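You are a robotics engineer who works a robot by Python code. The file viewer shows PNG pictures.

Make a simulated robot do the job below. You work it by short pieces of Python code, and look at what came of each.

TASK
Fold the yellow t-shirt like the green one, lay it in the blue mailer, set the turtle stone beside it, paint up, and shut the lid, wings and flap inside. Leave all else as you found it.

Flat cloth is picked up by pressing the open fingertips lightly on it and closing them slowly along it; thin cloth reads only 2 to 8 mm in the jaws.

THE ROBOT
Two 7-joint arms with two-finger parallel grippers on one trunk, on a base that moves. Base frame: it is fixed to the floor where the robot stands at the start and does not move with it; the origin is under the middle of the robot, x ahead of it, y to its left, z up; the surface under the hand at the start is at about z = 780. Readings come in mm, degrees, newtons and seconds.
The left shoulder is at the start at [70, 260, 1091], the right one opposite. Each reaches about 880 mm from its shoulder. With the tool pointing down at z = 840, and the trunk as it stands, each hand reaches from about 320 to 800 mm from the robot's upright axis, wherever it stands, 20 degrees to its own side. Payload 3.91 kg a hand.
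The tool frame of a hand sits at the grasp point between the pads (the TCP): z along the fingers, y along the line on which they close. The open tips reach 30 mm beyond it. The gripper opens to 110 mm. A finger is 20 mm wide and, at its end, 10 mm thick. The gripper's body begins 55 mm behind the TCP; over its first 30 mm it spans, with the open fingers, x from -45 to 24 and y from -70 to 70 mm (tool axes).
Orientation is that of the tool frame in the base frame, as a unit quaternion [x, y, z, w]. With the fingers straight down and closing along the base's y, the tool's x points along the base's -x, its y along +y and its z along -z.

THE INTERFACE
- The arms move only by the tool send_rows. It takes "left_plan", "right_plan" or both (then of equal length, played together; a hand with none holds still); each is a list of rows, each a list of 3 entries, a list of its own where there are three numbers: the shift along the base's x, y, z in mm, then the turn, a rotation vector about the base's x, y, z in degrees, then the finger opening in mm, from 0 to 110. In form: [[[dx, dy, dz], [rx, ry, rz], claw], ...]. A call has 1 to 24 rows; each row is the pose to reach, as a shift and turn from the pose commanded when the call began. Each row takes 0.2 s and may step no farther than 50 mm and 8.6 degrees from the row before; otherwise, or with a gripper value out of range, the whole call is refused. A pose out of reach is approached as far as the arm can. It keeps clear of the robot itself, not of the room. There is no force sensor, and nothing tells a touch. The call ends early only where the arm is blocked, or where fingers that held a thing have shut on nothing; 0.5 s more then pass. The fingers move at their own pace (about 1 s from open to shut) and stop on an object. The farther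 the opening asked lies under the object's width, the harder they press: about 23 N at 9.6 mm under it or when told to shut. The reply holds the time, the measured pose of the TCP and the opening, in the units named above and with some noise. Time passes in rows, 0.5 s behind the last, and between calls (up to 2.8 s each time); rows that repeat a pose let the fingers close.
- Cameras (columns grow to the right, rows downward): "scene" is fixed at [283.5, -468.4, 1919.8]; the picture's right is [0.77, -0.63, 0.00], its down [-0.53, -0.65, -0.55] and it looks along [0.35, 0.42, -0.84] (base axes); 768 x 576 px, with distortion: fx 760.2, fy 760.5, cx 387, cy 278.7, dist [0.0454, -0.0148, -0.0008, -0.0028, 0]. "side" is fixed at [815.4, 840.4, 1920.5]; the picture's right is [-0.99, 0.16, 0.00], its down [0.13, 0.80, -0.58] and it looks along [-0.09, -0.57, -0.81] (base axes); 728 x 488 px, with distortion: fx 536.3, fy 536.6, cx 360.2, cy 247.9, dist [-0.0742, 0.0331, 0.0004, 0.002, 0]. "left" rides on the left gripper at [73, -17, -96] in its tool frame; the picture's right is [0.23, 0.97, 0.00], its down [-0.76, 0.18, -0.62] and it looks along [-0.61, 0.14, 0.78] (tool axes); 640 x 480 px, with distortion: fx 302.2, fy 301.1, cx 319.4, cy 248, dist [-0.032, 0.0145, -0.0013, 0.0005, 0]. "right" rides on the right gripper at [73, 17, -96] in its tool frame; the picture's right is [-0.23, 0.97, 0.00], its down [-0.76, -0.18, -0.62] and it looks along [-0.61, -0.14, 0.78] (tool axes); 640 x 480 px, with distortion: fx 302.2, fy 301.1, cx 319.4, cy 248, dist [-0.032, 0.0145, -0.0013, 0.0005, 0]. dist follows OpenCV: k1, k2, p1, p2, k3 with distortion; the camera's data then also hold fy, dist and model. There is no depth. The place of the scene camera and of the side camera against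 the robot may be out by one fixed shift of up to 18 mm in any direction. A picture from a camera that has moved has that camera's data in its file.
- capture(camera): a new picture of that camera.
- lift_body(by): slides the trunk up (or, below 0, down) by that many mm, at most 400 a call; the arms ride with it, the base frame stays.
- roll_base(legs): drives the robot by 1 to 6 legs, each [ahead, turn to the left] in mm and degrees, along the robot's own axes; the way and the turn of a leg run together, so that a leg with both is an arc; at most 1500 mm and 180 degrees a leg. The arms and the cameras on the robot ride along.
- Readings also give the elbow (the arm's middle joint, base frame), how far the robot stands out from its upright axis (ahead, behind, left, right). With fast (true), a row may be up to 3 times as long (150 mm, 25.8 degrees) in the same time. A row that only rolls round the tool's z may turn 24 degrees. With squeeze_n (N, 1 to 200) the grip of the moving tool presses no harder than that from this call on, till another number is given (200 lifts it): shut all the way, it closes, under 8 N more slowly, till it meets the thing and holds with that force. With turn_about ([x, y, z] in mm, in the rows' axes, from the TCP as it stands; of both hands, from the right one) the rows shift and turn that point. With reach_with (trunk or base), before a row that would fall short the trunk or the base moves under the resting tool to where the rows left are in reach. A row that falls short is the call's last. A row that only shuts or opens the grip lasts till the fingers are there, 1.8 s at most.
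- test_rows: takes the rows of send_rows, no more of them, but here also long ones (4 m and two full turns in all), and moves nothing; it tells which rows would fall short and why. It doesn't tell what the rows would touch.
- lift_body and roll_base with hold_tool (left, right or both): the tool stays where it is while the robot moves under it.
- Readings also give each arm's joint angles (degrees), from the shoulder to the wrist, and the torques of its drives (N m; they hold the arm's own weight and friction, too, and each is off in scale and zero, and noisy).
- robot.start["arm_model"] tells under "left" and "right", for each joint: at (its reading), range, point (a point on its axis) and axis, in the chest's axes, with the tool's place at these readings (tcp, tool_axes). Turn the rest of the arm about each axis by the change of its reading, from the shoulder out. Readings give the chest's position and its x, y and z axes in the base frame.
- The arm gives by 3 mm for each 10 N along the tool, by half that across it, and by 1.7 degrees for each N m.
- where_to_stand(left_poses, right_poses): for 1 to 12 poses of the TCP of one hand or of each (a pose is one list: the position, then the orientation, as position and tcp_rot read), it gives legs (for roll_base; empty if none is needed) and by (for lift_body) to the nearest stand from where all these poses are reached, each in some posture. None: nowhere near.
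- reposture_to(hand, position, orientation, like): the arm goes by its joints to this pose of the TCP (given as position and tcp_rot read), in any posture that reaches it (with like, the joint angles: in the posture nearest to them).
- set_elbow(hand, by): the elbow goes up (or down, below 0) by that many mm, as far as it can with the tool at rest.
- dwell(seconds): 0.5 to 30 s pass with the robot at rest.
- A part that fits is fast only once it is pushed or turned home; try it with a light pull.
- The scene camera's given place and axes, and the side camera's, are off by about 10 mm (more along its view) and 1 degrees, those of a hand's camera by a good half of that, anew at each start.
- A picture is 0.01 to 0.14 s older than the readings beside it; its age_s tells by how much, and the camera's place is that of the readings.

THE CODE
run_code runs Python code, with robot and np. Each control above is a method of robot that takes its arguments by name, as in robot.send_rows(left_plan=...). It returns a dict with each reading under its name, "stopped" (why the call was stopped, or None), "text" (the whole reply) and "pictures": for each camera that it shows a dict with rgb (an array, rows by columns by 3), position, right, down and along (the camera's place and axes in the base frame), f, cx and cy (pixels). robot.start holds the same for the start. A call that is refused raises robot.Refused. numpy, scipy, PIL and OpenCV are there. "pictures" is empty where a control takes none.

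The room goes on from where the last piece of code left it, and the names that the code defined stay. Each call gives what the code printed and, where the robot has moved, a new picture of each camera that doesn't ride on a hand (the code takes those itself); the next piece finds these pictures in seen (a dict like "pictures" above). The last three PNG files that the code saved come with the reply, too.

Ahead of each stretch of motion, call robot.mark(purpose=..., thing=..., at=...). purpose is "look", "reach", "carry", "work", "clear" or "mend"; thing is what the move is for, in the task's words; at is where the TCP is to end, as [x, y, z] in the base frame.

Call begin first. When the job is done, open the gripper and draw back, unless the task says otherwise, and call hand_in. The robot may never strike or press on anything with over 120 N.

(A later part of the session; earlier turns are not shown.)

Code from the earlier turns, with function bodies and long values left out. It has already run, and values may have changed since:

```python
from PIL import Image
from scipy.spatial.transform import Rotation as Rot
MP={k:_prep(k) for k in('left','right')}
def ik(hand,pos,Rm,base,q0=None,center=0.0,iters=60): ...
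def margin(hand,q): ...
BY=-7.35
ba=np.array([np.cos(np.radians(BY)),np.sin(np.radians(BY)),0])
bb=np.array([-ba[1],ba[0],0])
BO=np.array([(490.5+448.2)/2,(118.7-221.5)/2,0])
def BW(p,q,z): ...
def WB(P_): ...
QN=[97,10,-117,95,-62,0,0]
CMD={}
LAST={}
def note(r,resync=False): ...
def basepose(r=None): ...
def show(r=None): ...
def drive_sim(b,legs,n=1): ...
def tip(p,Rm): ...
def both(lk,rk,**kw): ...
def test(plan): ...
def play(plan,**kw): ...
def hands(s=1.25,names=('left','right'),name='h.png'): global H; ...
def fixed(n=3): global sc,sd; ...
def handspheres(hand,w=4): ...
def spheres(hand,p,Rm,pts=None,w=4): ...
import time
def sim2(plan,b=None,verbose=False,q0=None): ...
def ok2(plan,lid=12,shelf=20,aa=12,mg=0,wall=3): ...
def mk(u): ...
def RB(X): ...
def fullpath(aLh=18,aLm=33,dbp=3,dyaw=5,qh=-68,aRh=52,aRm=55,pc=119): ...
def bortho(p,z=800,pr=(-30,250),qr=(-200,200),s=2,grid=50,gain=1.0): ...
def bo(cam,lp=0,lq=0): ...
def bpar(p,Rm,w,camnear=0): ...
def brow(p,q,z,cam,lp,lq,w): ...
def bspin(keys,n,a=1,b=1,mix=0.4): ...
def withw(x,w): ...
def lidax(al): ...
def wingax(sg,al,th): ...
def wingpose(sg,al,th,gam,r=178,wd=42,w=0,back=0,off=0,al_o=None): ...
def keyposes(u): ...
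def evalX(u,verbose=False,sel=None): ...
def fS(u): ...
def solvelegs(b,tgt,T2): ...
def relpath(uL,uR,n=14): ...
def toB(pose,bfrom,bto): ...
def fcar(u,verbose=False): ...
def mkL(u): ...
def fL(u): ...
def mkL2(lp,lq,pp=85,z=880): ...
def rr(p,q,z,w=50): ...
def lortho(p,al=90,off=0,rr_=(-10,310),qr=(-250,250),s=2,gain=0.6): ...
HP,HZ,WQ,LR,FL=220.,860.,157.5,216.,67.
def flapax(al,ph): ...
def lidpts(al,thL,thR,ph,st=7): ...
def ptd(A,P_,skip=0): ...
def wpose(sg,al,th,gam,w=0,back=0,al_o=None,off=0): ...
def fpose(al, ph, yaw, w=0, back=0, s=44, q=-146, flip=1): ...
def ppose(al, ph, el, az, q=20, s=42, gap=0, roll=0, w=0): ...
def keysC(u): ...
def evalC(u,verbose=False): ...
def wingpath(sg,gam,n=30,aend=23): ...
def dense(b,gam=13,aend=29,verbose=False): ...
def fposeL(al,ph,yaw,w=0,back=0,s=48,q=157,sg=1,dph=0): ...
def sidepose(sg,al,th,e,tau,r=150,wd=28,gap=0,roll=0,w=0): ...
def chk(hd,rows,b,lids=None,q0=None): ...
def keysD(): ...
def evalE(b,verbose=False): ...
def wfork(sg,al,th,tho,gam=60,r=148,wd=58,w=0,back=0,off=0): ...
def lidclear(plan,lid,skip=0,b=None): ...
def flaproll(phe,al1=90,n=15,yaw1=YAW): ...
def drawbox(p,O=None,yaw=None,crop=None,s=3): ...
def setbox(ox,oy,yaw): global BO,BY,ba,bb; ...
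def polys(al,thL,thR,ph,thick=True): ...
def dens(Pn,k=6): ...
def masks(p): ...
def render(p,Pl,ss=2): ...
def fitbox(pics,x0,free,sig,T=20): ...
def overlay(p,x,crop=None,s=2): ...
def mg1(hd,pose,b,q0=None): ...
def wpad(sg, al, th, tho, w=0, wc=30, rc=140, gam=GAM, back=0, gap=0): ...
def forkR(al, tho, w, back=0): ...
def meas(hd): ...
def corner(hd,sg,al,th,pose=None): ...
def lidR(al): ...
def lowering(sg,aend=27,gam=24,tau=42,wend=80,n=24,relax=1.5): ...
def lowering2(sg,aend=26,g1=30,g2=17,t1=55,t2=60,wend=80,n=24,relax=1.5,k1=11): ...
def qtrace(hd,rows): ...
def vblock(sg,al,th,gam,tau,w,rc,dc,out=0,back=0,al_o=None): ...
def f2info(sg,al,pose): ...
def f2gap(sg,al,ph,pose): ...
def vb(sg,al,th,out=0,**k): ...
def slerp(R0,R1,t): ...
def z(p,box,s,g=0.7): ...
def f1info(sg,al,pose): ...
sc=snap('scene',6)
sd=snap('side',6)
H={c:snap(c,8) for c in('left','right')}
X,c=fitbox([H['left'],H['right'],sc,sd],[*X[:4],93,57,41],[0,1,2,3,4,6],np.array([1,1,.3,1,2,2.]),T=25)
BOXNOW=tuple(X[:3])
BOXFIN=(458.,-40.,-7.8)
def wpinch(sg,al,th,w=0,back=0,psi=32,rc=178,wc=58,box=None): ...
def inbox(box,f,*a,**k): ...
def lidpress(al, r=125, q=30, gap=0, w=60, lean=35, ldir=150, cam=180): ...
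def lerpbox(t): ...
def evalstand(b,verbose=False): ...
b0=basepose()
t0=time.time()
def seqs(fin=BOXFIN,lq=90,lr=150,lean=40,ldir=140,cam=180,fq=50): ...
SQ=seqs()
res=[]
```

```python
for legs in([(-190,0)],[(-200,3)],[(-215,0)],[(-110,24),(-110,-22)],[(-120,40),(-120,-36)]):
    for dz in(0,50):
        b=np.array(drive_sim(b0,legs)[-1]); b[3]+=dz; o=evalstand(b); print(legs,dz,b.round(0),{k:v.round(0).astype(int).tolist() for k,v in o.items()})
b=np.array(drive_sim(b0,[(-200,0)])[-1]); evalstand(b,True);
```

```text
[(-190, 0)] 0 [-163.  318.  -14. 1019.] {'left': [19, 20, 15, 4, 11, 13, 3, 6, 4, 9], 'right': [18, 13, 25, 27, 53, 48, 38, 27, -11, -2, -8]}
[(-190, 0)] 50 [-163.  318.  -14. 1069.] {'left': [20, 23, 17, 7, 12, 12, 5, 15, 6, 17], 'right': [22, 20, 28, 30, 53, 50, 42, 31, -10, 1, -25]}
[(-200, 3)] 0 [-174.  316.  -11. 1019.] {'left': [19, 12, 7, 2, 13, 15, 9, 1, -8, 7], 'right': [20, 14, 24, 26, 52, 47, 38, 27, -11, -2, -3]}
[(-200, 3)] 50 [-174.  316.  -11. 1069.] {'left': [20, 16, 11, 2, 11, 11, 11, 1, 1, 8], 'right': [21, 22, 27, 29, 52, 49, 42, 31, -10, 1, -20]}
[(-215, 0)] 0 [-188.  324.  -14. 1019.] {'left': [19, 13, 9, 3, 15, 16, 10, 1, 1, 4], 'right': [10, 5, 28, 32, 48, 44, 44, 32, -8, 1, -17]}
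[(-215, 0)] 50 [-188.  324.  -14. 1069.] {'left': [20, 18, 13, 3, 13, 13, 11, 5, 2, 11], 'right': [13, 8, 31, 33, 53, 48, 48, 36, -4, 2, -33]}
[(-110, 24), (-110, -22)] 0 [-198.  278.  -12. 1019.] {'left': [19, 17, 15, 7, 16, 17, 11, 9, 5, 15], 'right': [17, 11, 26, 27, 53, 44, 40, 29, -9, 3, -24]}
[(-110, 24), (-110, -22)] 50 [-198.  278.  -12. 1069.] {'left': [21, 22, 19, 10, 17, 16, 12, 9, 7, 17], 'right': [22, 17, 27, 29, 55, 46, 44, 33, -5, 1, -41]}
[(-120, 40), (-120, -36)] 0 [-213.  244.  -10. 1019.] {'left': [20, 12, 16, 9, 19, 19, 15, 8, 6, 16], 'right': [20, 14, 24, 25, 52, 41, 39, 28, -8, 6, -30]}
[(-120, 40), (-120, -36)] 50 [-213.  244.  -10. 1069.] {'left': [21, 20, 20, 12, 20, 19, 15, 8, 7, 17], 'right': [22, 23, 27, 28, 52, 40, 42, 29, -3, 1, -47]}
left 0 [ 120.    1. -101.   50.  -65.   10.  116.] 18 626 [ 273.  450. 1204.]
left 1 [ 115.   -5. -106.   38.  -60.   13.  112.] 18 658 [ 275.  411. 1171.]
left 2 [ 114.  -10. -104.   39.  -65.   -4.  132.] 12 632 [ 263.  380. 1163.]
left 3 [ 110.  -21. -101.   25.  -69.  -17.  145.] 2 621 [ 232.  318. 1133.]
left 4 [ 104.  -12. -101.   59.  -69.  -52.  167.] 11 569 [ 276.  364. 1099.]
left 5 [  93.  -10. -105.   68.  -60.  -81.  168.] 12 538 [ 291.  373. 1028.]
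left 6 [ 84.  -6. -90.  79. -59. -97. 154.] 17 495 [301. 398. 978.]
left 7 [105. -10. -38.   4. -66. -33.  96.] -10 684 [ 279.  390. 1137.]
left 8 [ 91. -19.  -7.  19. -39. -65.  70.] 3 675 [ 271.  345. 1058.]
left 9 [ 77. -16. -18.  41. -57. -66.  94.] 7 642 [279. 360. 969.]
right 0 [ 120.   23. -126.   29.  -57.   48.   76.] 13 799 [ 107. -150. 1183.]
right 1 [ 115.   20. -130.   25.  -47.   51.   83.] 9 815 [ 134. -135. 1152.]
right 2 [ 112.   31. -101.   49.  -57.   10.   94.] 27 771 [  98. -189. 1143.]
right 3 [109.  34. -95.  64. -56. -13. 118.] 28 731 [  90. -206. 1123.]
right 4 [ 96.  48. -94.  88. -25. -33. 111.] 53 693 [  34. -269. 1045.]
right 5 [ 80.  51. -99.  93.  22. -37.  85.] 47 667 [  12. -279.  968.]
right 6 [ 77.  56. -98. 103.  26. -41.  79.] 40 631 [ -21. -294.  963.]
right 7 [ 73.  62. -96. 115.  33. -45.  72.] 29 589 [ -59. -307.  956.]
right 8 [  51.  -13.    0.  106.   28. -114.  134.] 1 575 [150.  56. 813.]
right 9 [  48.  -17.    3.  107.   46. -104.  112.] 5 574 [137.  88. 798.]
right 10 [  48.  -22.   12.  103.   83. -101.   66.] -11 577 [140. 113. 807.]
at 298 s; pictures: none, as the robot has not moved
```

```python
BOXFIN=(452.,-33.,-8.0)
def chain(hd,poses,b,q0,verbose=False,nsub=4):
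    q=np.array(q0,float); ms=[]; prev=None
    for i,P_ in enumerate(poses):
        sub=[P_] if prev is None else [(prev[0]*(1-t)+P_[0]*t,slerp(prev[1],P_[1],t),P_[2]) for t in np.linspace(0,1,nsub+1)[1:]]
        m=1e9
        for p,R_,w in sub:
            q,e,pts=ik(hd,p,R_,b,q,center=4,iters=70 if prev is None else 30); m=min(m,min(margin(hd,q),q[3]-15) if e<1.5 else -e)
        ms.append(int(m)); prev=P_
        if verbose: print(hd,i,q.round(0),int(m),pts[3].round(0))
    return ms,q
for L_ in(-170,-200):
  for dz in(0,60):
    b=np.array(drive_sim(b0,[(L_,0)])[-1]); b[3]+=dz; SQ=seqs(BOXFIN); print('--',b.round(0))
    QQ={}
    for hd in SQ: ms,QQ[hd]=chain(hd,SQ[hd][:6],b,QN); print(hd,ms,QQ[hd].round(0))
    setbox(*BOXFIN)
    # A: right on the lid, left on the flap
    k=dict(lean=45,ldir=200,cam=180,r=130)
    ms,q=chain('right',[wpinch(-1,32,95,30),wpinch(-1,32,95,30,45),lidpress(32,q=-280,gap=-40,**{**k,'lean':65,'ldir':190}),lidpress(32,q=-200,gap=40,**k),lidpress(32,q=-50,**k),lidpress(18,q=-50,**k),lidpress(0,q=-50,**k)],b,QQ['right']); print(' A right',ms,q.round(0))
    ms,q=chain('left',[wpinch(1,32,95,30),wpinch(1,32,95,30,40),ppose(21,42,35,45,q=120,gap=20),ppose(21,42,40,45,q=0),ppose(21,75,30,45,q=0),ppose(16,104,20,45,q=0)],b,QQ['left']); print(' A left',ms,q.round(0))
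    k=dict(lean=45,ldir=130,cam=150,r=130)
    ms,q=chain('left',[wpinch(1,32,95,30),wpinch(1,32,95,30,40),lidpress(32,q=280,gap=-40,**{**k,'lean':65,'ldir':150}),lidpress(32,q=200,gap=40,**k),lidpress(32,q=50,**k),lidpress(18,q=50,**k),lidpress(0,q=50,**k)],b,QQ['left']); print(' B left',ms,q.round(0))
    ms,q=chain('right',[wpinch(-1,32,95,30),wpinch(-1,32,95,30,60),ppose(21,42,25,-10,q=-120,gap=20),ppose(21,42,30,-15,q=0),ppose(21,75,25,-15,q=0),ppose(16,104,15,-15,q=0)],b,QQ['right']); print(' B right',ms,q.round(0))
    setbox(*BOXNOW)
```

```text
-- [-144.  313.  -14. 1019.]
left [18, 20, 17, 8, 8, -9] [ 105.  -22. -129.   73.  -83.  -59.  214.]
right [18, 20, 24, 26, 31, 41] [ 77.  55. -98. 102.  26. -42.  80.]
 A right [41, 32, 37, 13, 22, 26, 29] [ 98.  37. -91.  81. -52.  -7. 126.]
 A left [-9, -32, -14, 14, 15, 19] [ 90.   0. -98.  86. -20. -43. 290.]
 B left [-9, -32, 2, 28, 9, 11, 15] [100.  -6. -97.  50. -47.   1. 127.]
 B right [41, 29, 16, 20, 24, 24] [ 69.  50. -77. 118. -11. -48. 266.]
-- [-144.  313.  -14. 1079.]
left [19, 22, 19, 9, 8, 3] [  84.   -8. -102.   73.  -65.  -93.  171.]
right [21, 23, 27, 29, 36, 44] [ 68.  52. -97.  97.  35. -38.  74.]
 A right [46, 37, 41, 23, 27, 30, 32] [ 90.  38. -87.  81. -48. -12. 121.]
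 A left [16, 12, 1, -22, 6, 18] [ 64.   0. -76.  83. -11. -47. 250.]
 B left [16, 12, 20, 30, 12, 13, 16] [ 92.  -6. -94.  50. -44.  -5. 122.]
 B right [46, 34, 24, 21, 24, 26] [ 49.  46. -63. 115.  -3. -44. 248.]
-- [-173.  321.  -14. 1019.]
left [17, 18, 13, 4, 8, 12] [  91.   -7. -101.   72.  -58.  -85.  163.]
right [13, 9, 15, 27, 33, 48] [ 78.  52. -97.  95.  23. -39.  83.]
 A right [48, 38, 44, 4, 16, 32, 33] [ 99.  33. -94.  71. -49.  -3. 123.]
 A left [17, 17, 1, -81, 1, 14] [ 68.  -2. -66.  79. -22. -46. 252.]
 B left [17, 17, 29, 23, 2, 3, 8] [ 102.  -12. -110.   37.  -39.   15.  131.]
 B right [48, 35, 16, 19, 24, 30] [ 67.  47. -72. 112. -14. -44. 264.]
-- [-173.  321.  -14. 1079.]
left [19, 21, 17, 7, 10, 14] [  87.   -8. -110.   70.  -44.  -86.  158.]
right [21, 14, 22, 29, 37, 51] [ 69.  49. -95.  91.  30. -35.  77.]
 A right [53, 43, 47, 5, 19, 33, 34] [ 90.  34. -89.  71. -47.  -8. 118.]
 A left [15, 16, -9, -41, 6, 16] [ 63.  -2. -71.  76. -12. -42. 246.]
 B left [15, 16, 20, 29, 3, 5, 9] [  95.  -12. -107.   36.  -38.    9.  125.]
 B right [53, 40, 24, 20, 25, 32] [ 48.  43. -57. 109.  -8. -41. 247.]
at 298 s; pictures: none, as the robot has not moved
```

```python
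setbox(*BOXNOW)
def shift(hd,dp,dq,dz,w=None,R_=None):
    p,R0_,w0=CMD[hd]; return (p+dp*ba+dq*bb+np.array([0,0,dz]),R0_ if R_ is None else R_,w0 if w is None else w)
PL=wpinch(1,80,57,44,75); PR=wpinch(-1,80,56,44,75)
for hd,P_ in(('left',PL),('right',PR)):
    rv=Rot.from_matrix(P_[1]@CMD[hd][1].T).as_rotvec(); print(hd,WB(CMD[hd][0]).round(0),WB(P_[0]).round(0),np.degrees(np.linalg.norm(rv)).round(0),np.round([rv@ba,rv@bb,rv[2]],2))
RL=CMD['left'][1]; RR=CMD['right'][1]
lk=[shift('left',10,18,3),shift('left',24,62,10,100,slerp(RL,PL[1],.03)),shift('left',10,112,28,70,slerp(RL,PL[1],.25)),(BW(135,262,1085),slerp(RL,PL[1],.65),48),PL]
rk=[shift('right',10,-16,3),shift('right',12,-56,8,100,slerp(RR,PR[1],.05)),shift('right',-10,-98,24,70,slerp(RR,PR[1],.28)),(BW(130,-260,1082),slerp(RR,PR[1],.65),48),PR]
plan=both(lk,rk,wmax=7)
n=len(plan['left']); print(n)
s=sim2(plan,verbose=True); print(s)
for hd in plan:
    print(hd,[min(v[0] for v in lidclear({hd:[row]},(80,57,56,39))[hd].values()) for row in plan[hd]])
```

```text
left [ 161.  153. 1035.] [  97.  211. 1084.] 130.0 [-0.6  1.3  1.8]
right [ 188. -156. 1035.] [  98. -212. 1084.] 137.0 [ 0.4  1.4 -1.9]
27
left [ 601.  116. 1037.] [ 114.   27. -102.   93.  -23.   22.    7.] 0.0 [ 32. 110. 156.] [ 500.  568. 1158.]
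left [ 611.  132. 1040.] [ 114.   29. -101.   92.  -24.   23.    6.] 0.0 [ 28. 115. 152.] [ 499.  580. 1154.]
left [ 622.  151. 1043.] [ 114.   31. -101.   92.  -26.   24.    5.] 0.0 [ 22. 123. 146.] [ 498.  595. 1150.]
left [ 625.  166. 1046.] [113.  33. -99.  93. -27.  24.   7.] 0.0 [ 23. 133. 146.] [ 495.  609. 1146.]
left [ 625.  179. 1050.] [113.  36. -97.  96. -29.  21.  11.] 0.0 [ 29. 142. 150.] [ 492.  623. 1142.]
left [ 624.  191. 1053.] [113.  38. -95.  98. -30.  19.  15.] 0.0 [ 37. 151. 154.] [ 488.  637. 1139.]
left [ 623.  202. 1056.] [112.  40. -94. 101. -32.  16.  21.] 0.0 [ 39. 160. 159.] [ 485.  648. 1136.]
left [ 622.  210. 1060.] [112.  41. -92. 103. -34.  13.  26.] 0.0 [ 39. 168. 165.] [ 481.  657. 1135.]
left [ 620.  214. 1063.] [113.  42. -91. 105. -35.   9.  33.] 0.0 [ 40. 174. 170.] [ 480.  660. 1135.]
left [ 618.  215. 1066.] [113.  42. -90. 107. -38.   6.  40.] 0.0 [ 41. 178. 171.] [ 479.  661. 1137.]
left [ 615.  215. 1070.] [113.  42. -89. 109. -40.   2.  47.] 0.0 [ 43. 182. 172.] [ 478.  659. 1141.]
left [ 611.  216. 1073.] [114.  41. -88. 110. -43.  -1.  55.] 0.0 [ 46. 186. 174.] [ 477.  657. 1147.]
left [ 606.  216. 1077.] [116.  40. -87. 112. -46.  -4.  64.] 0.0 [ 49. 190. 177.] [ 476.  653. 1154.]
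left [ 601.  216. 1080.] [117.  39. -87. 113. -49.  -6.  73.] 0.0 [ 52. 194. 178.] [ 474.  647. 1163.]
left [ 596.  217. 1082.] [119.  38. -87. 115. -52.  -7.  82.] 0.0 [ 55. 197. 179.] [ 472.  640. 1174.]
left [ 590.  217. 1084.] [121.  36. -87. 115. -55.  -8.  91.] 0.0 [ 58. 200. 181.] [ 469.  633. 1186.]
left [ 585.  217. 1085.] [123.  35. -88. 116. -58.  -9. 100.] 0.0 [ 61. 202. 184.] [ 465.  624. 1199.]
left [ 580.  216. 1085.] [125.  33. -90. 117. -60.  -8. 109.] 0.0 [ 64. 202. 188.] [ 461.  615. 1213.]
left [ 575.  214. 1085.] [128.  31. -91. 117. -62.  -8. 117.] 0.0 [ 66. 202. 192.] [ 455.  603. 1227.]
left [ 569.  210. 1085.] [130.  29. -93. 116. -63.  -6. 125.] 0.0 [ 68. 201. 196.] [ 448.  591. 1242.]
left [ 564.  205. 1085.] [132.  26. -95. 116. -63.  -5. 132.] 0.0 [ 70. 201. 201.] [ 441.  577. 1255.]
left [ 559.  199. 1085.] [134.  24. -97. 115. -64.  -3. 139.] 0.0 [ 72. 200. 205.] [ 434.  564. 1268.]
left [ 554.  193. 1085.] [136.  21. -98. 114. -64.  -1. 145.] 0.0 [ 75. 199. 210.] [ 426.  550. 1278.]
left [ 549.  187. 1084.] [ 138.   19. -100.  112.  -64.    1.  150.] 0.0 [ 78. 198. 214.] [ 420.  538. 1287.]
left [ 545.  182. 1084.] [ 139.   17. -101.  111.  -64.    3.  154.] 0.0 [ 81. 198. 218.] [ 414.  527. 1294.]
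left [ 541.  177. 1084.] [ 140.   16. -102.  110.  -64.    5.  158.] 0.0 [ 84. 198. 222.] [ 408.  518. 1299.]
left [ 538.  173. 1084.] [ 140.   14. -102.  109.  -63.    6.  161.] 0.0 [ 88. 198. 225.] [ 404.  510. 1304.]
right [ 572. -217. 1038.] [ 116.   35. -131.   42.  -25.   96.  -35.] 0.0 [  1. 110. 140.] [ 268. -262. 1143.]
right [ 572. -236. 1040.] [ 115.   35. -131.   37.  -21.   99.  -31.] 0.0 [  2. 115. 140.] [ 270. -263. 1136.]
right [ 569. -257. 1043.] [ 113.   35. -131.   33.  -17.  102.  -25.] 0.0 [  6. 124. 142.] [ 270. -267. 1127.]
right [ 566. -268. 1045.] [ 113.   37. -130.   34.  -16.  101.  -20.] 0.0 [ 11. 131. 146.] [ 262. -274. 1127.]
right [ 562. -277. 1048.] [ 114.   39. -130.   36.  -17.   98.  -16.] 0.0 [ 16. 139. 152.] [ 251. -282. 1129.]
right [ 557. -285. 1050.] [ 116.   41. -129.   39.  -18.   95.  -12.] 0.0 [ 24. 146. 158.] [ 238. -291. 1132.]
right [ 552. -292. 1053.] [ 118.   44. -129.   42.  -21.   92.  -10.] 0.0 [ 32. 153. 166.] [ 223. -299. 1136.]
right [ 546. -296. 1056.] [ 120.   46. -128.   46.  -25.   88.   -7.] 0.0 [ 33. 159. 174.] [ 208. -307. 1141.]
right [ 540. -299. 1059.] [ 122.   48. -127.   50.  -31.   83.   -5.] 0.0 [ 33. 165. 183.] [ 191. -315. 1145.]
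right [ 535. -299. 1062.] [ 123.   51. -124.   55.  -37.   77.   -3.] 0.0 [ 35. 169. 185.] [ 175. -323. 1146.]
right [ 528. -298. 1065.] [ 124.   54. -119.   58.  -43.   71.   -1.] 0.0 [ 38. 174. 189.] [ 160. -330. 1144.]
right [ 521. -298. 1069.] [ 124.   56. -114.   62.  -48.   65.    3.] 0.0 [ 41. 179. 193.] [ 145. -337. 1140.]
right [ 514. -298. 1073.] [ 124.   59. -110.   66.  -52.   58.    9.] 0.0 [ 46. 184. 198.] [ 131. -344. 1134.]
right [ 508. -298. 1076.] [ 124.   61. -106.   70.  -55.   53.   15.] 0.0 [ 50. 189. 200.] [ 118. -349. 1130.]
right [ 502. -298. 1079.] [ 125.   63. -103.   74.  -57.   47.   22.] 0.0 [ 55. 193. 202.] [ 107. -353. 1126.]
right [ 496. -297. 1081.] [ 125.   64. -101.   77.  -58.   43.   29.] 0.0 [ 59. 196. 204.] [  99. -355. 1124.]
right [ 491. -297. 1082.] [ 126.   65. -100.   80.  -60.   39.   36.] 0.0 [ 62. 199. 207.] [  92. -357. 1124.]
right [ 488. -295. 1082.] [127.  66. -99.  82. -62.  35.  43.] 0.0 [ 65. 200. 210.] [  87. -357. 1124.]
right [ 484. -292. 1083.] [128.  66. -99.  85. -63.  32.  50.] 0.0 [ 68. 200. 214.] [  84. -357. 1127.]
right [ 481. -287. 1083.] [129.  66. -99.  88. -64.  29.  57.] 0.0 [ 70. 200. 218.] [  82. -356. 1130.]
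right [ 478. -281. 1083.] [131.  66. -99.  90. -66.  27.  64.] 0.0 [ 72. 199. 222.] [  82. -355. 1135.]
right [ 475. -274. 1084.] [ 132.   65. -100.   92.  -67.   25.   71.] 0.0 [ 74. 199. 225.] [  82. -353. 1141.]
right [ 473. -267. 1084.] [ 134.   64. -101.   94.  -68.   23.   77.] 0.0 [ 77. 198. 229.] [  83. -350. 1148.]
right [ 471. -261. 1084.] [ 135.   63. -103.   95.  -69.   22.   83.] 0.0 [ 79. 198. 233.] [  85. -347. 1155.]
right [ 470. -255. 1084.] [ 137.   62. -105.   96.  -70.   22.   88.] 0.0 [ 82. 198. 236.] [  87. -344. 1163.]
right [ 469. -249. 1084.] [ 138.   61. -106.   97.  -70.   21.   93.] 0.0 [ 84. 198. 238.] [  89. -340. 1171.]
right [ 468. -244. 1084.] [ 140.   60. -108.   98.  -70.   21.   97.] 0.0 [ 86. 198. 241.] [  90. -337. 1177.]
[221. 257. 301. 330. 356. 382. 406. 426. 439. 447. 455. 462. 470. 471. 467. 464. 461. 456. 447. 436. 423. 408. 387. 367. 349. 333. 321.]
{'left': {'n': 27, 'step': [22.5, 6.5], 'margin': 20, 'j7': (5, 161), 'lid': 21, 'wall': 109, 'shelf': 145, 'tab': 210}, 'right': {'n': 27, 'step': [21.4, 6.6], 'margin': 13, 'j7': (-35, 96), 'lid': 1, 'wall': 110, 'shelf': 139, 'tab': 208}, 'aa': 220}
left [-6, -8, -1, 10, 24, 38, 51, 60, 60, 57, 54, 50, 47, 45, 44, 44, 44, 43, 41, 38, 36, 35, 35, 36, 37, 40, 42]
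right [-3, 2, 7, 16, 26, 35, 45, 52, 50, 45, 42, 39, 37, 37, 38, 39, 41, 41, 40, 39, 37, 36, 36, 37, 39, 40, 42]
at 298 s; pictures: none, as the robot has not moved
```

```python
plan=both(lk,rk,n=24)
if ok2(plan,lid=-99):
    robot.mark(purpose='mend',thing='wings of the blue mailer',at=PL[0].round(0).tolist())
    r=play(plan)
    fixed(); hands()
    X,c=fitbox([H['left'],H['right'],sc,sd],[*BOXNOW,80,57,56,39],[0,1,2,3,4,5,6],np.array([3,3,.7,2,3,3,3.]),T=30); print(X.round(1),c)
    Image.fromarray(np.hstack([overlay(H['left'],X,(0,0,640,380),1.25),overlay(H['right'],X,(0,0,640,380),1.25)])).save('h.png')
```

```text
{'left': {'n': 24, 'step': [24.1, 7.2], 'margin': 19, 'j7': (5, 160), 'lid': 20, 'wall': 110, 'shelf': 144, 'tab': 210}, 'right': {'n': 24, 'step': [24.8, 7.4], 'margin': 13, 'j7': (-34, 96), 'lid': 1, 'wall': 110, 'shelf': 139, 'tab': 208}, 'aa': 226}
t 303.4 stopped None base [  20.8  271.9  -14.2 1018.2]
left [ 537.4  173.2 1084.2] dev [-0.5  0.5  0.5] [-0.2  0.1  0.1] w 45.8 q [137.  15. -97. 109. -69.   5. 160.] elb [419.0, 510.0, 1289.1] tq [17.25, 2.19, 6.65, -4.93, 0.28, -0.66, -0.33]
right [ 467.6 -244.1 1084.2] dev [-0.4  0.3  0.3] [-0.2  0.1 -0.2] w 45.1 q [ 135.   60. -101.   97.  -75.   20.   96.] elb [98.0, -339.0, 1167.0] tq [16.54, -9.19, 9.59, -3.22, 1.58, -0.08, 0.06]
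[406.7 -20.2  -8.7  80.5  52.9  51.1  40.2] -2799.421
at 303 s; pictures: scene, side, h.png
```

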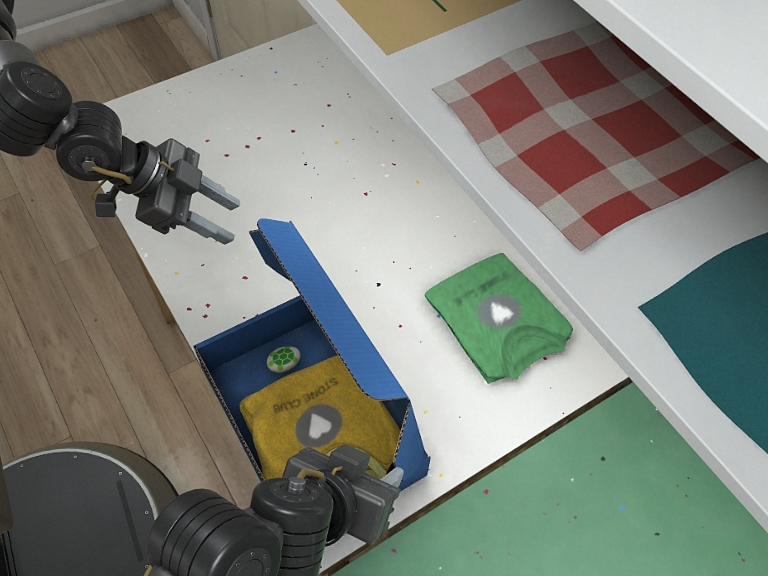

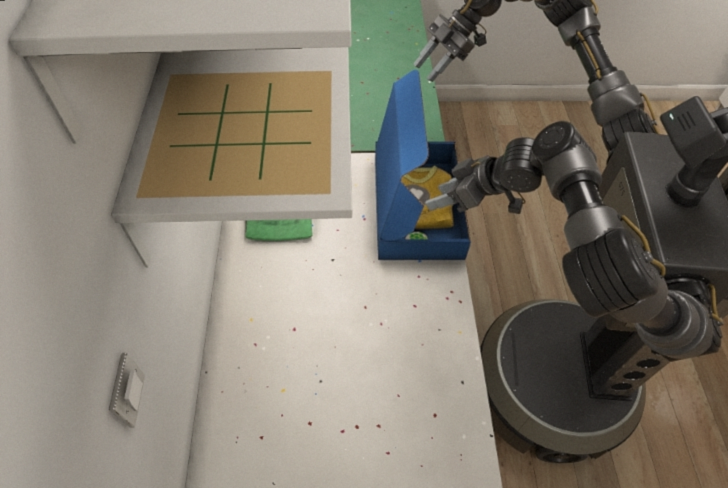

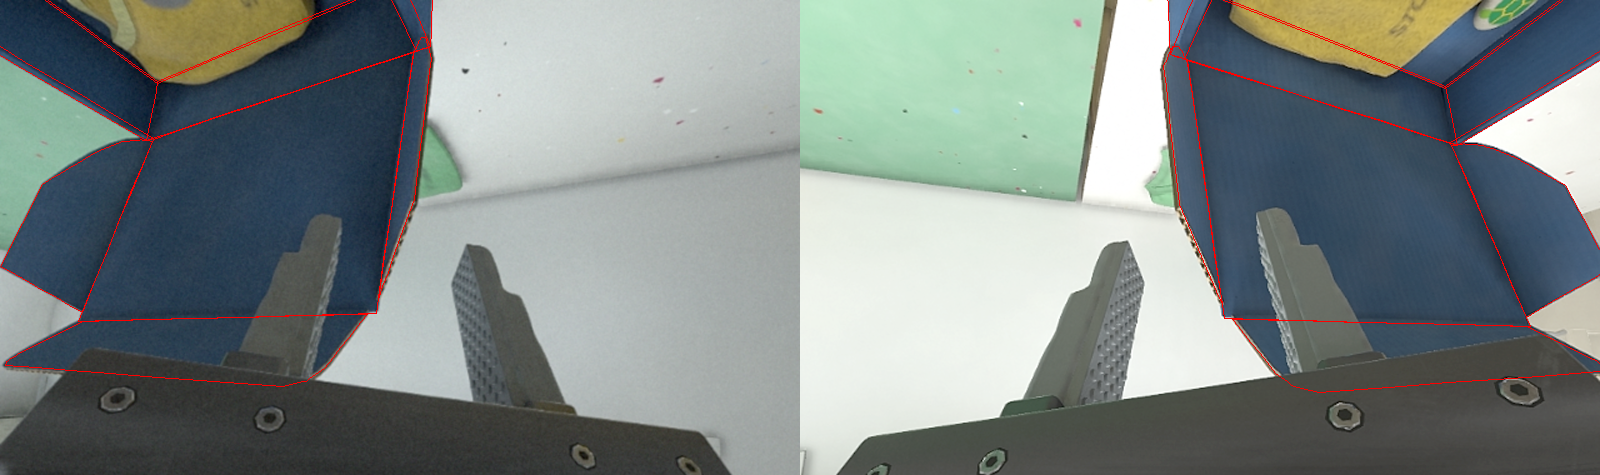

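```python
BOXNOW=tuple(X[:3])
robot.mark(purpose='reach',thing='wings of the blue mailer',at=CMD['left'][0].round(0).tolist())
r=robot.roll_base(legs=[[-180,0]],hold_tool='both'); note(r); print(r['stopped']); show(); note(r,True)
fixed(); hands()
X,c=fitbox([H['left'],H['right']],X,[0,1,2,3,4,5,6],np.array([1.5,1.5,.4,1,2,2,2.]),T=30); print(X.round(1),c)
Image.fromarray(np.hstack([overlay(H['left'],X,(0,0,640,380),1.25),overlay(H['right'],X,(0,0,640,380),1.25)])).save('h.png')
print(r['text'])
```

```text
None
t 308.2 stopped None base [-152.2  314.6  -14.1 1019. ]
left [ 539.4  173.5 1084.2] dev [1.5 0.8 0.5] [-0.   0.1  0.1] w 45.8 q [ 127.    5. -108.   64.  -60.   13.  128.] elb [279.0, 477.0, 1240.0] tq [24.05, 2.31, 6.1, -4.55, 0.79, -0.45, -0.31]
right [ 470.2 -243.7 1084.1] dev [2.2 0.7 0.2] [-0.1  0.1 -0. ] w 45.1 q [ 124.   30. -117.   39.  -64.   39.   72.] elb [95.0, -186.0, 1198.0] tq [28.35, -5.36, 5.62, -3.03, 1.59, 0.17, 0.07]
[407.3 -19.7  -8.7  80.4  53.4  51.   40.3] -1126.6344
t: 308.2
left_position: [539.4, 173.5, 1084.2]
left_tcp_rot: [0.352, 0.869, -0.083, 0.337]
left_gripper_width: 45.8
left_joint angles: [127.0, 4.7, -108.3, 64.0, -60.1, 13.3, 127.6]
left_joint torques: [24.05, 2.31, 6.1, -4.55, 0.79, -0.45, -0.31]
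left_elbow: [279.0, 477.0, 1240.0]
right_position: [470.2, -243.7, 1084.1]
right_tcp_rot: [-0.211, 0.914, 0.026, 0.345]
right_gripper_width: 45.1
right_joint angles: [123.9, 30.0, -116.7, 39.1, -64.5, 39.1, 72.2]
right_joint torques: [28.35, -5.36, 5.62, -3.03, 1.59, 0.17, 0.07]
right_elbow: [95.0, -186.0, 1198.0]
trunk travel left (down, up): [-529.0, 411.0]
robot x, y, heading: [-153.0, 312.7, -14.2]
stands out: [780.0, 280.0, 340.0, 510.0]
chest position: [-152.2, 314.6, 1019.0]
chest axes: [[0.9701, -0.2428, -0.0002], [0.2428, 0.9701, 0.0003], [0.0001, -0.0004, 1.0]]
at 308 s; pictures: scene, side, h.png
```

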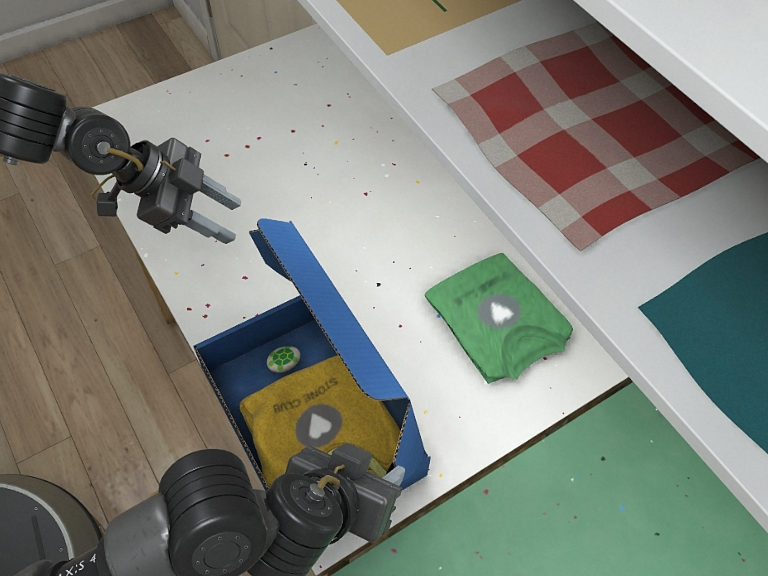

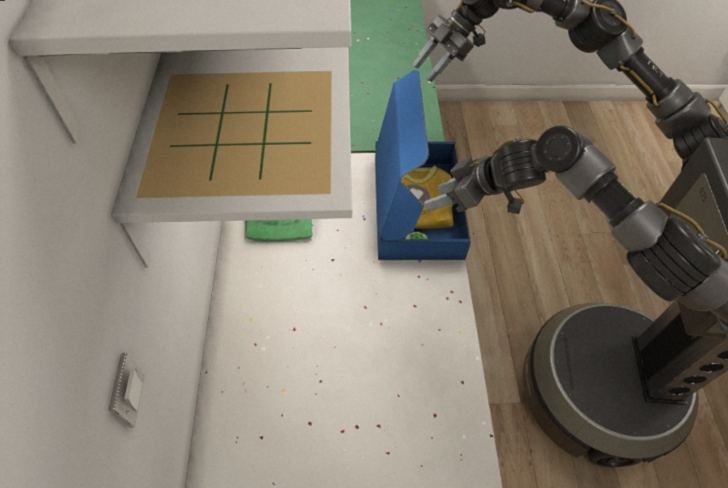

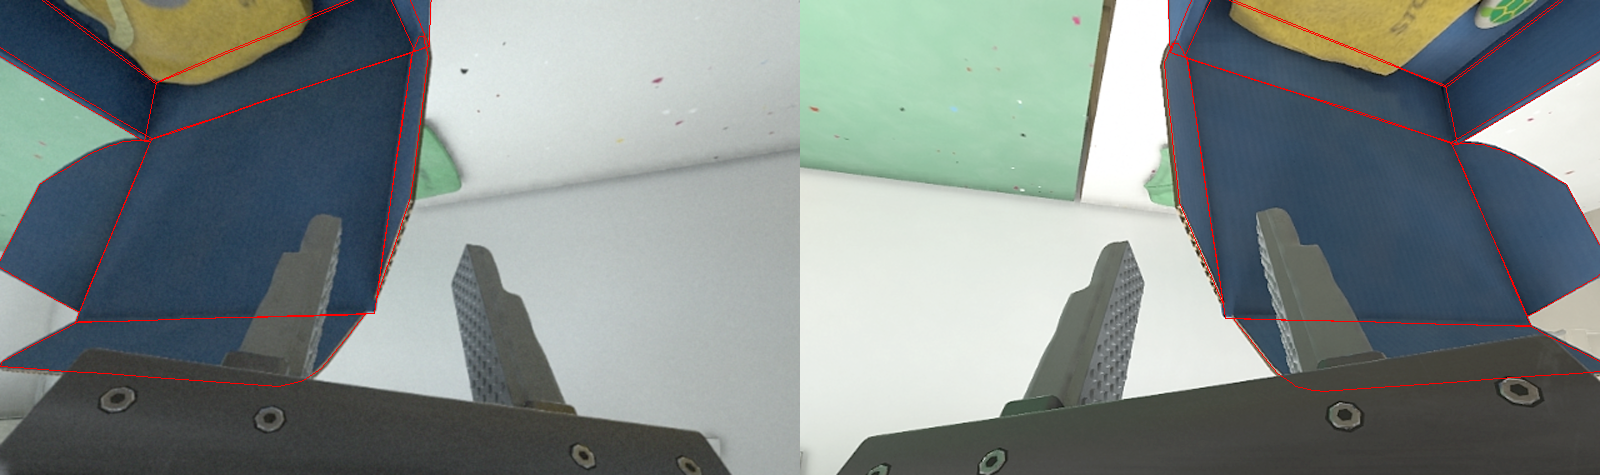

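```python
BOXNOW=tuple(X[:3]); AL0,TL0,TR0=X[3],X[4],X[5]
plan=both([wpinch(1,AL0,TL0,38,45),wpinch(1,AL0,TL0,22,0)],[wpinch(-1,AL0,TR0,38,45),wpinch(-1,AL0,TR0,22,0)],vmax=14)
for hd in plan: plan[hd]=plan[hd]+[(plan[hd][-1][0],plan[hd][-1][1],0.)]
print(lidclear(plan,(AL0,TL0,TR0,40.3)))
if ok2(plan,lid=-99):
    robot.mark(purpose='reach',thing='wings of the blue mailer',at=plan['left'][-1][0].round(0).tolist())
    r=play(plan)
    fixed(); hands()
    X,c=fitbox([H['left'],H['right']],X,[0,1,2,3,4,5,6],np.array([1,1,.3,1,2,2,2.]),T=20); print(X.round(1),c)
    Image.fromarray(np.hstack([overlay(H['left'],X,(0,0,640,380),1.25),overlay(H['right'],X,(0,0,640,380),1.25)])).save('h.png')
```

```text
{'left': {'panel': (36, 8), 'flap': (25, 7), 'wl': (-4, 8), 'wr': (316, 7)}, 'right': {'panel': (36, 8), 'flap': (26, 7), 'wl': (320, 7), 'wr': (-4, 8)}}
{'left': {'n': 9, 'step': [11.3, 1.0], 'margin': 22, 'j7': (117, 126), 'lid': 42, 'wall': 142, 'shelf': 221, 'tab': 221}, 'right': {'n': 9, 'step': [11.9, 2.0], 'margin': 10, 'j7': (70, 77), 'lid': 41, 'wall': 142, 'shelf': 226, 'tab': 214}, 'aa': 291}
t 311.1 stopped None base [-152.2  314.8  -14.1 1019. ]
left [ 579.1  148.5 1027.9] dev [0.  0.2 0.2] [ 0.1  0.2 -0. ] w 2.4 q [ 119.   -0. -112.   52.  -55.   15.  120.] elb [296.0, 439.0, 1195.0] tq [25.48, 1.47, 5.93, -3.45, 1.17, -0.24, -0.26]
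right [ 522.4 -233.6 1027.9] dev [ 0.3 -0.  -0.1] [-0.2  0.3  0.1] w 2.4 q [ 114.   19. -133.   21.  -48.   58.   75.] elb [158.0, -138.0, 1150.0] tq [31.69, -3.24, 3.31, -5.48, 1.45, 0.17, 0.1]
[406.4 -19.4  -8.8  81.   55.   51.5  44.6] -2038.6713
at 311 s; pictures: scene, side, h.png
```

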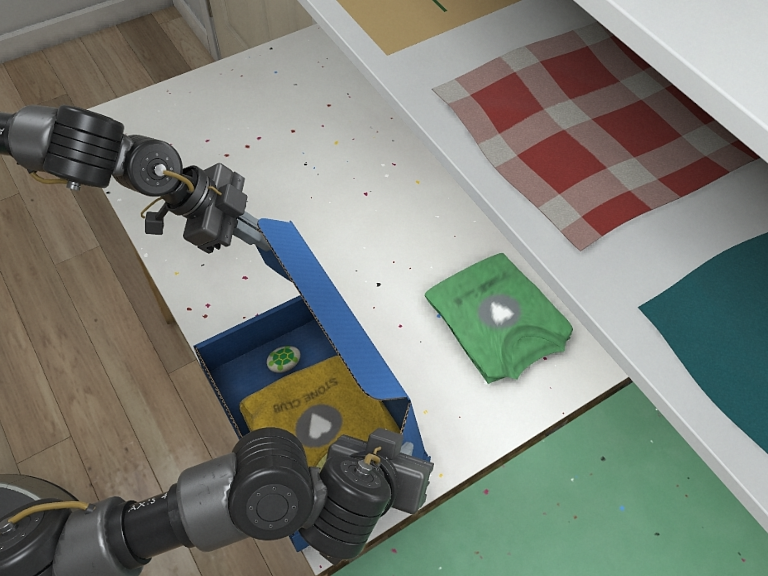

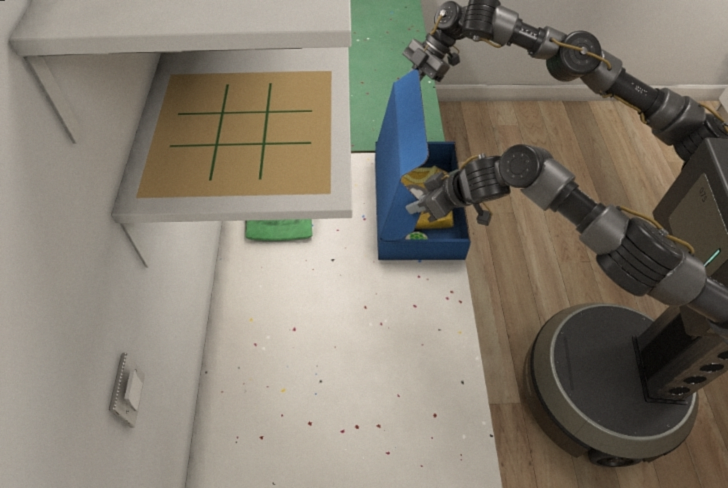

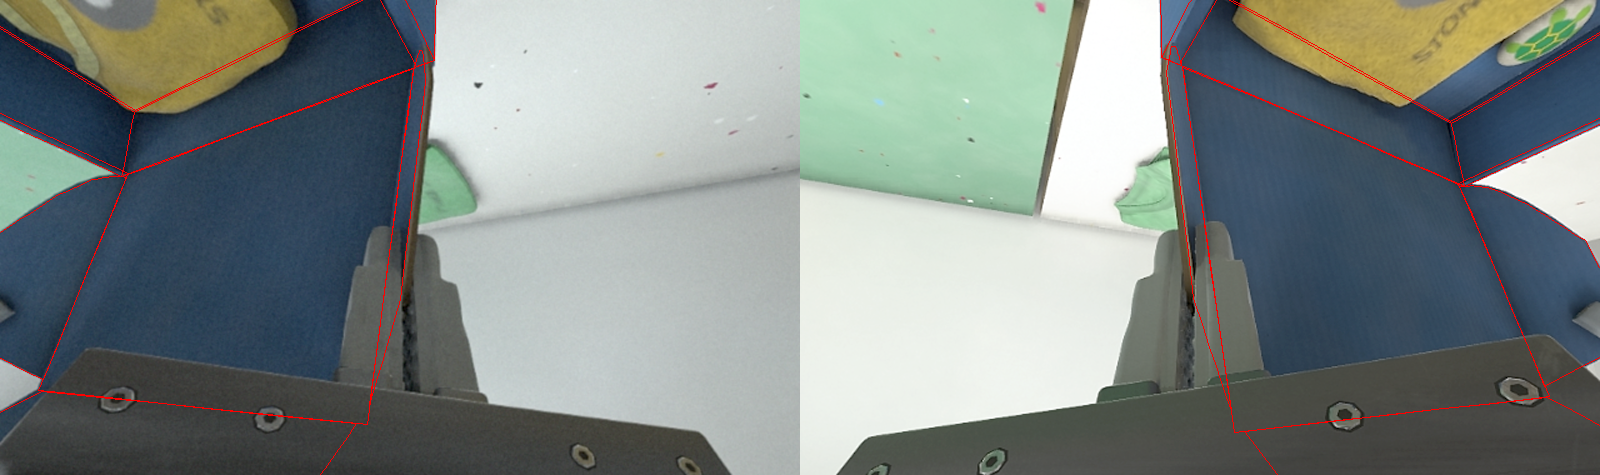

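```python
setbox(*BOXNOW)
ts=np.linspace(0,1,9)[1:]
lk=[wpinch(1,AL0+(66-AL0)*t**1.3,TL0+(95-TL0)*t) for t in ts]; rk=[wpinch(-1,AL0+(66-AL0)*t**1.3,TR0+(95-TR0)*t) for t in ts]
plan=both(lk,rk,wmax=4.5)
if ok2(plan,lid=-99):
    robot.mark(purpose='work',thing='wings of the blue mailer',at=plan['left'][-1][0].round(0).tolist())
    r=play(plan)
    fixed(); hands()
    X,c=fitbox([H['left'],H['right'],sc,sd],[*BOXNOW,66,95,95,40],[0,1,2,3,4,5,6],np.array([1,1,.3,1,2,2,2.]),T=25); print(X.round(1),c)
    Image.fromarray(np.hstack([overlay(H['left'],X,(0,0,640,380),1.25),overlay(H['right'],X,(0,0,640,380),1.25)])).save('h.png')
```

```text
{'left': {'n': 14, 'step': [6.5, 3.9], 'margin': 10, 'j7': (121, 178), 'lid': 51, 'wall': 117, 'shelf': 226, 'tab': 189}, 'right': {'n': 14, 'step': [6.7, 4.1], 'margin': 10, 'j7': (71, 128), 'lid': 49, 'wall': 117, 'shelf': 233, 'tab': 189}, 'aa': 155}
NOT RUN
at 311 s; pictures: none, as the robot has not moved
```

```python
print(test(plan))
lb=lambda t: tuple(np.array(BOXNOW)*(1-t)+np.array(BOXFIN)*t)
als=np.linspace(66,33,9)[1:]
def stage2(sg,th=95): return [wpinch(sg,a,th,box=lb(min(1,(66-a)/30))) for a in als]
full=dict(left=lk[1::2]+stage2(1),right=rk[1::2]+stage2(-1))
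print(test(full))
print(qtrace('left',plan['left']+stage2(1)).round(0)[::2])
print(LAST['text'])
```

```text
every row is in reach
every row is in reach
[[ 119.   -0. -112.   52.  -55.   15.  120.]
 [ 119.   -0. -109.   55.  -58.    9.  124.]
 [ 119.   -1. -107.   58.  -60.    2.  132.]
 [ 119.   -2. -106.   62.  -63.   -5.  141.]
 [ 119.   -4. -107.   64.  -66.  -11.  152.]
 [ 119.   -7. -108.   65.  -69.  -14.  163.]
 [ 120.  -10. -110.   65.  -71.  -17.  172.]
 [ 120.  -13. -112.   65.  -72.  -17.  178.]
 [ 118.  -14. -115.   72.  -73.  -28.  188.]
 [ 115.  -15. -118.   75.  -75.  -39.  196.]
 [ 109.  -18. -120.   74.  -80.  -51.  202.]
 [ 104.  -22. -127.   70.  -83.  -59.  211.]]
t: 311.1
left_position: [579.1, 148.5, 1027.9]
left_tcp_rot: [0.375, 0.862, -0.086, 0.33]
left_gripper_width: 2.4
left_joint angles: [119.4, -0.4, -111.7, 52.1, -55.1, 15.0, 119.9]
left_joint torques: [25.48, 1.47, 5.93, -3.45, 1.17, -0.24, -0.26]
left_elbow: [296.0, 439.0, 1195.0]
right_position: [522.4, -233.6, 1027.9]
right_tcp_rot: [-0.261, 0.904, 0.039, 0.336]
right_gripper_width: 2.4
right_joint angles: [114.4, 19.3, -132.9, 21.3, -48.4, 58.5, 75.2]
right_joint torques: [31.69, -3.24, 3.31, -5.48, 1.45, 0.17, 0.1]
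right_elbow: [158.0, -138.0, 1150.0]
left joints allow a turn about the tool's z of: [320.0, -240.0]
right joints allow a turn about the tool's z of: [100.0, -270.0]
trunk travel left (down, up): [-529.0, 411.0]
robot x, y, heading: [-153.0, 312.7, -14.2]
stands out: [820.0, 280.0, 320.0, 500.0]
chest position: [-152.2, 314.8, 1019.0]
chest axes: [[0.9701, -0.2428, -0.0002], [0.2428, 0.9701, 0.0001], [0.0001, -0.0002, 1.0]]
at 311 s; pictures: scene, side
```

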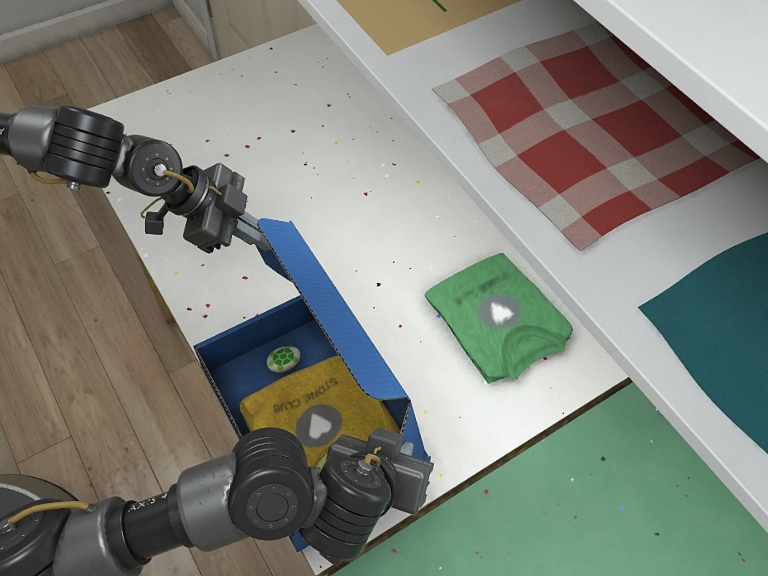

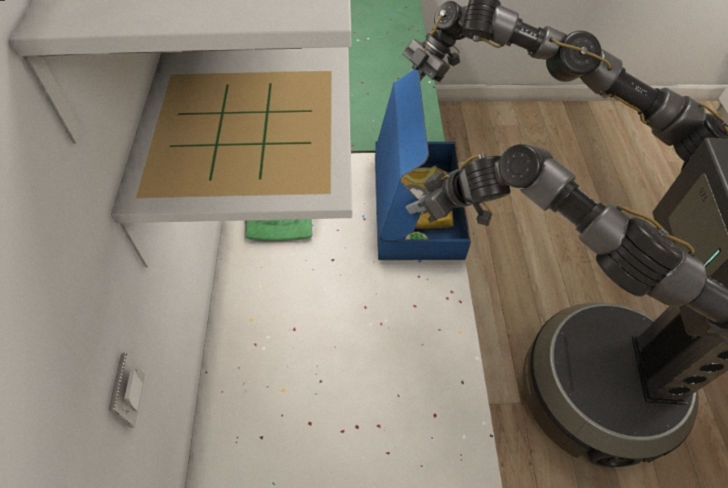

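```python
robot.mark(purpose='work',thing='wings of the blue mailer',at=plan['left'][-1][0].round(0).tolist())
r=play(plan)
fixed(); hands()
X,c=fitbox([H['left'],H['right'],sc,sd],[*BOXNOW,66,95,95,40],[0,1,2,3,4,5,6],np.array([1,1,.3,1,2,2,2.]),T=25); print(X.round(1),c)
Image.fromarray(np.hstack([overlay(H['left'],X,(0,0,640,380),1.25),overlay(H['right'],X,(0,0,640,380),1.25)])).save('h.png')
print(LAST['text'])
```

```text
t 314.4 stopped None base [-152.5  314.8  -14.1 1019.1]
left [523.8 116.  999.5] dev [-0.3 -0.6  0.4] [ 0.  -0.  -0.2] w 2.4 q [ 115.  -11. -101.   62.  -78.  -26.  172.] elb [279.0, 370.0, 1166.0] tq [21.29, 3.08, 5.34, -2.26, 0.33, -0.45, -0.18]
right [ 477.7 -184.8  999.6] dev [-0.2 -0.   0.5] [ 0.1 -0.1 -0. ] w 2.4 q [101.  44. -79.  88. -64. -28. 124.] elb [70.0, -260.0, 1081.0] tq [26.02, -2.21, 11.66, 1.02, 2.43, -0.02, 0.11]
[406.7 -21.   -8.4  66.   95.7  96.2  39.9] -1113.3695
t: 314.4
left_position: [523.8, 116.0, 999.5]
left_tcp_rot: [0.025, 0.883, -0.033, 0.468]
left_gripper_width: 2.4
left_joint angles: [114.6, -11.0, -101.3, 62.0, -78.2, -26.5, 172.3]
left_joint torques: [21.29, 3.08, 5.34, -2.26, 0.33, -0.45, -0.18]
left_elbow: [279.0, 370.0, 1166.0]
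right_position: [477.7, -184.8, 999.6]
right_tcp_rot: [0.111, 0.876, -0.038, 0.468]
right_gripper_width: 2.4
right_joint angles: [101.0, 44.5, -79.0, 87.7, -63.8, -27.8, 124.2]
right_joint torques: [26.02, -2.21, 11.66, 1.02, 2.43, -0.02, 0.11]
right_elbow: [70.0, -260.0, 1081.0]
left joints allow a turn about the tool's z of: [140.0, 0.0]
right joints allow a turn about the tool's z of: [50.0, -320.0]
trunk travel left (down, up): [-529.0, 411.0]
robot x, y, heading: [-153.0, 312.7, -14.2]
stands out: [760.0, 280.0, 330.0, 580.0]
chest position: [-152.5, 314.8, 1019.1]
chest axes: [[0.97, -0.2429, 0.0001], [0.2429, 0.97, 0.0002], [-0.0002, -0.0001, 1.0]]
at 314 s; pictures: scene, side, h.png
```

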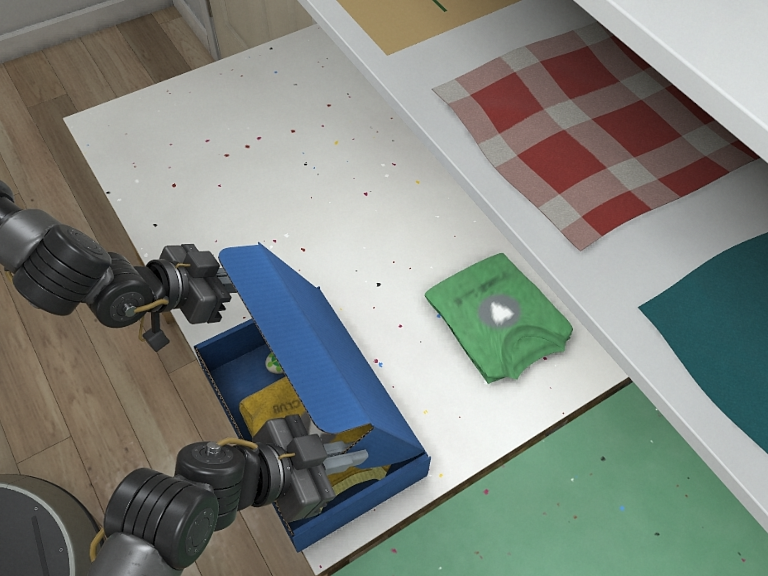

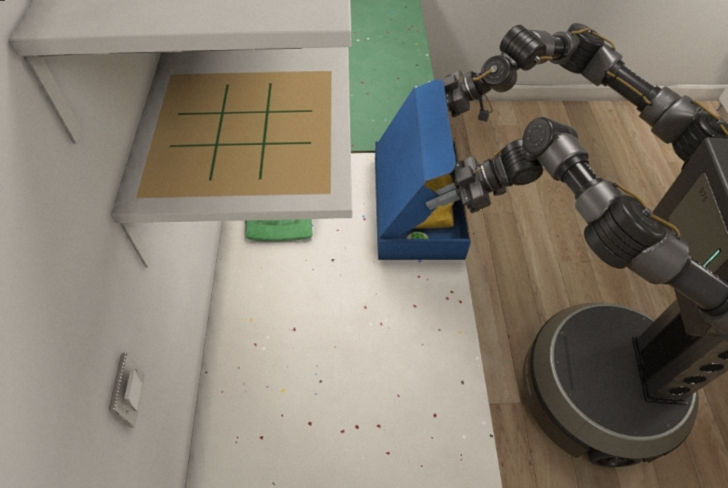

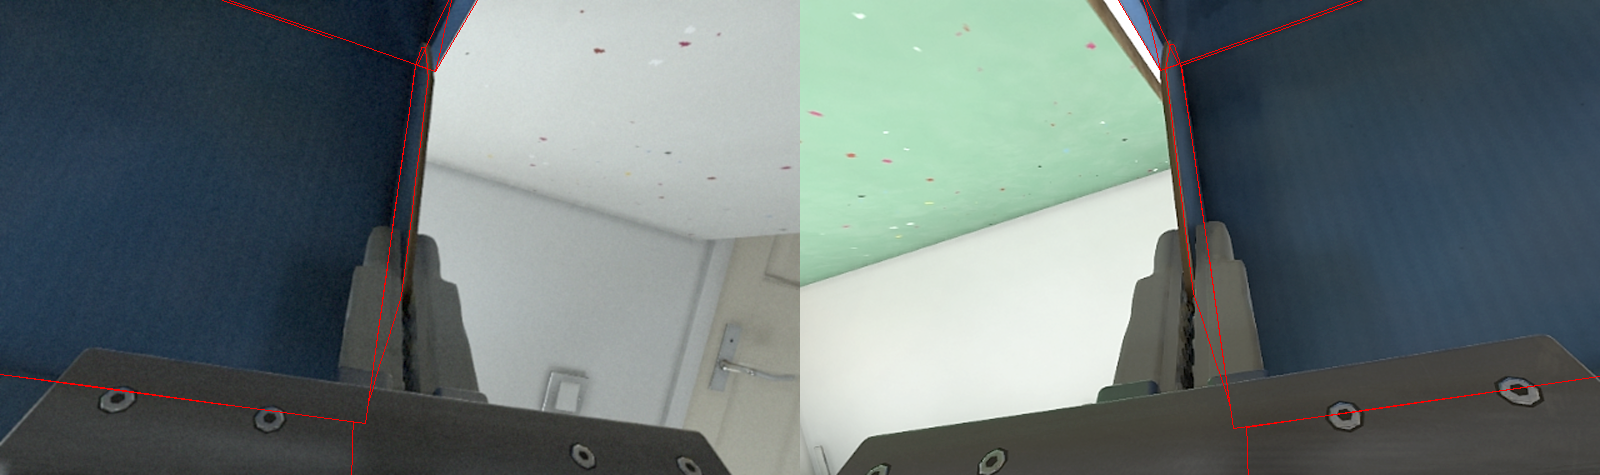

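```python
als=np.linspace(66,33,12)[1:]
def stage2(sg,th=95): return [wpinch(sg,a,th,box=lb(min(1,(66-a)/27))) for a in als]
plan=both(stage2(1),stage2(-1),n=16)
print(sim2(plan)); print(test(plan))
print(qtrace('left',plan['left']).round(0)[::2])
setbox(*BOXFIN)
for hd in plan:
    p,R_,w=plan[hd][-1]; S=handspheres(hd,w); C=WB(p+S[:,:3]@R_.T); print(hd,'TCP',WB(p).round(0),'lowest',(C[:,2]-S[:,3]).min().round(0),C[(C[:,2]-S[:,3]).argmin()].round(0))
setbox(*BOXNOW)
```

```text
{'left': {'n': 16, 'step': [7.3, 2.6], 'margin': -1, 'j7': (175, 211), 'lid': 95, 'wall': 3, 'shelf': 319, 'tab': 27}, 'right': {'n': 16, 'step': [7.3, 2.6], 'margin': 22, 'j7': (78, 124), 'lid': 94, 'wall': 1, 'shelf': 324, 'tab': 27}, 'aa': 145}
left hand would fall short: row 4, 5, 6, 7, 8, 9, 10, 11 (row 4: joint 5, 7 at its end (1 is at the shoulder); short by 3.0 mm and 1.0 degrees; another posture of the arm reaches the last pose; with reach_with the robot looks for a place from which the rows are in reach)
[[ 115.  -11. -101.   62.  -78.  -26.  172.]
 [ 117.  -12. -109.   67.  -74.  -24.  179.]
 [ 118.  -13. -113.   70.  -73.  -27.  185.]
 [ 117.  -14. -115.   73.  -74.  -33.  190.]
 [ 114.  -15. -117.   74.  -75.  -40.  194.]
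 [ 111.  -16. -118.   74.  -78.  -48.  198.]
 [ 106.  -17. -118.   72.  -80.  -56.  199.]
 [ 104.  -19. -120.   71.  -83.  -61.  205.]
 [ 104.  -22. -127.   70.  -83.  -59.  211.]]
left TCP [ 39. 152. 908.] lowest 807.0 [-69. 124. 827.]
right TCP [  39. -152.  908.] lowest 807.0 [ -69. -124.  827.]
at 314 s; pictures: scene, side
```

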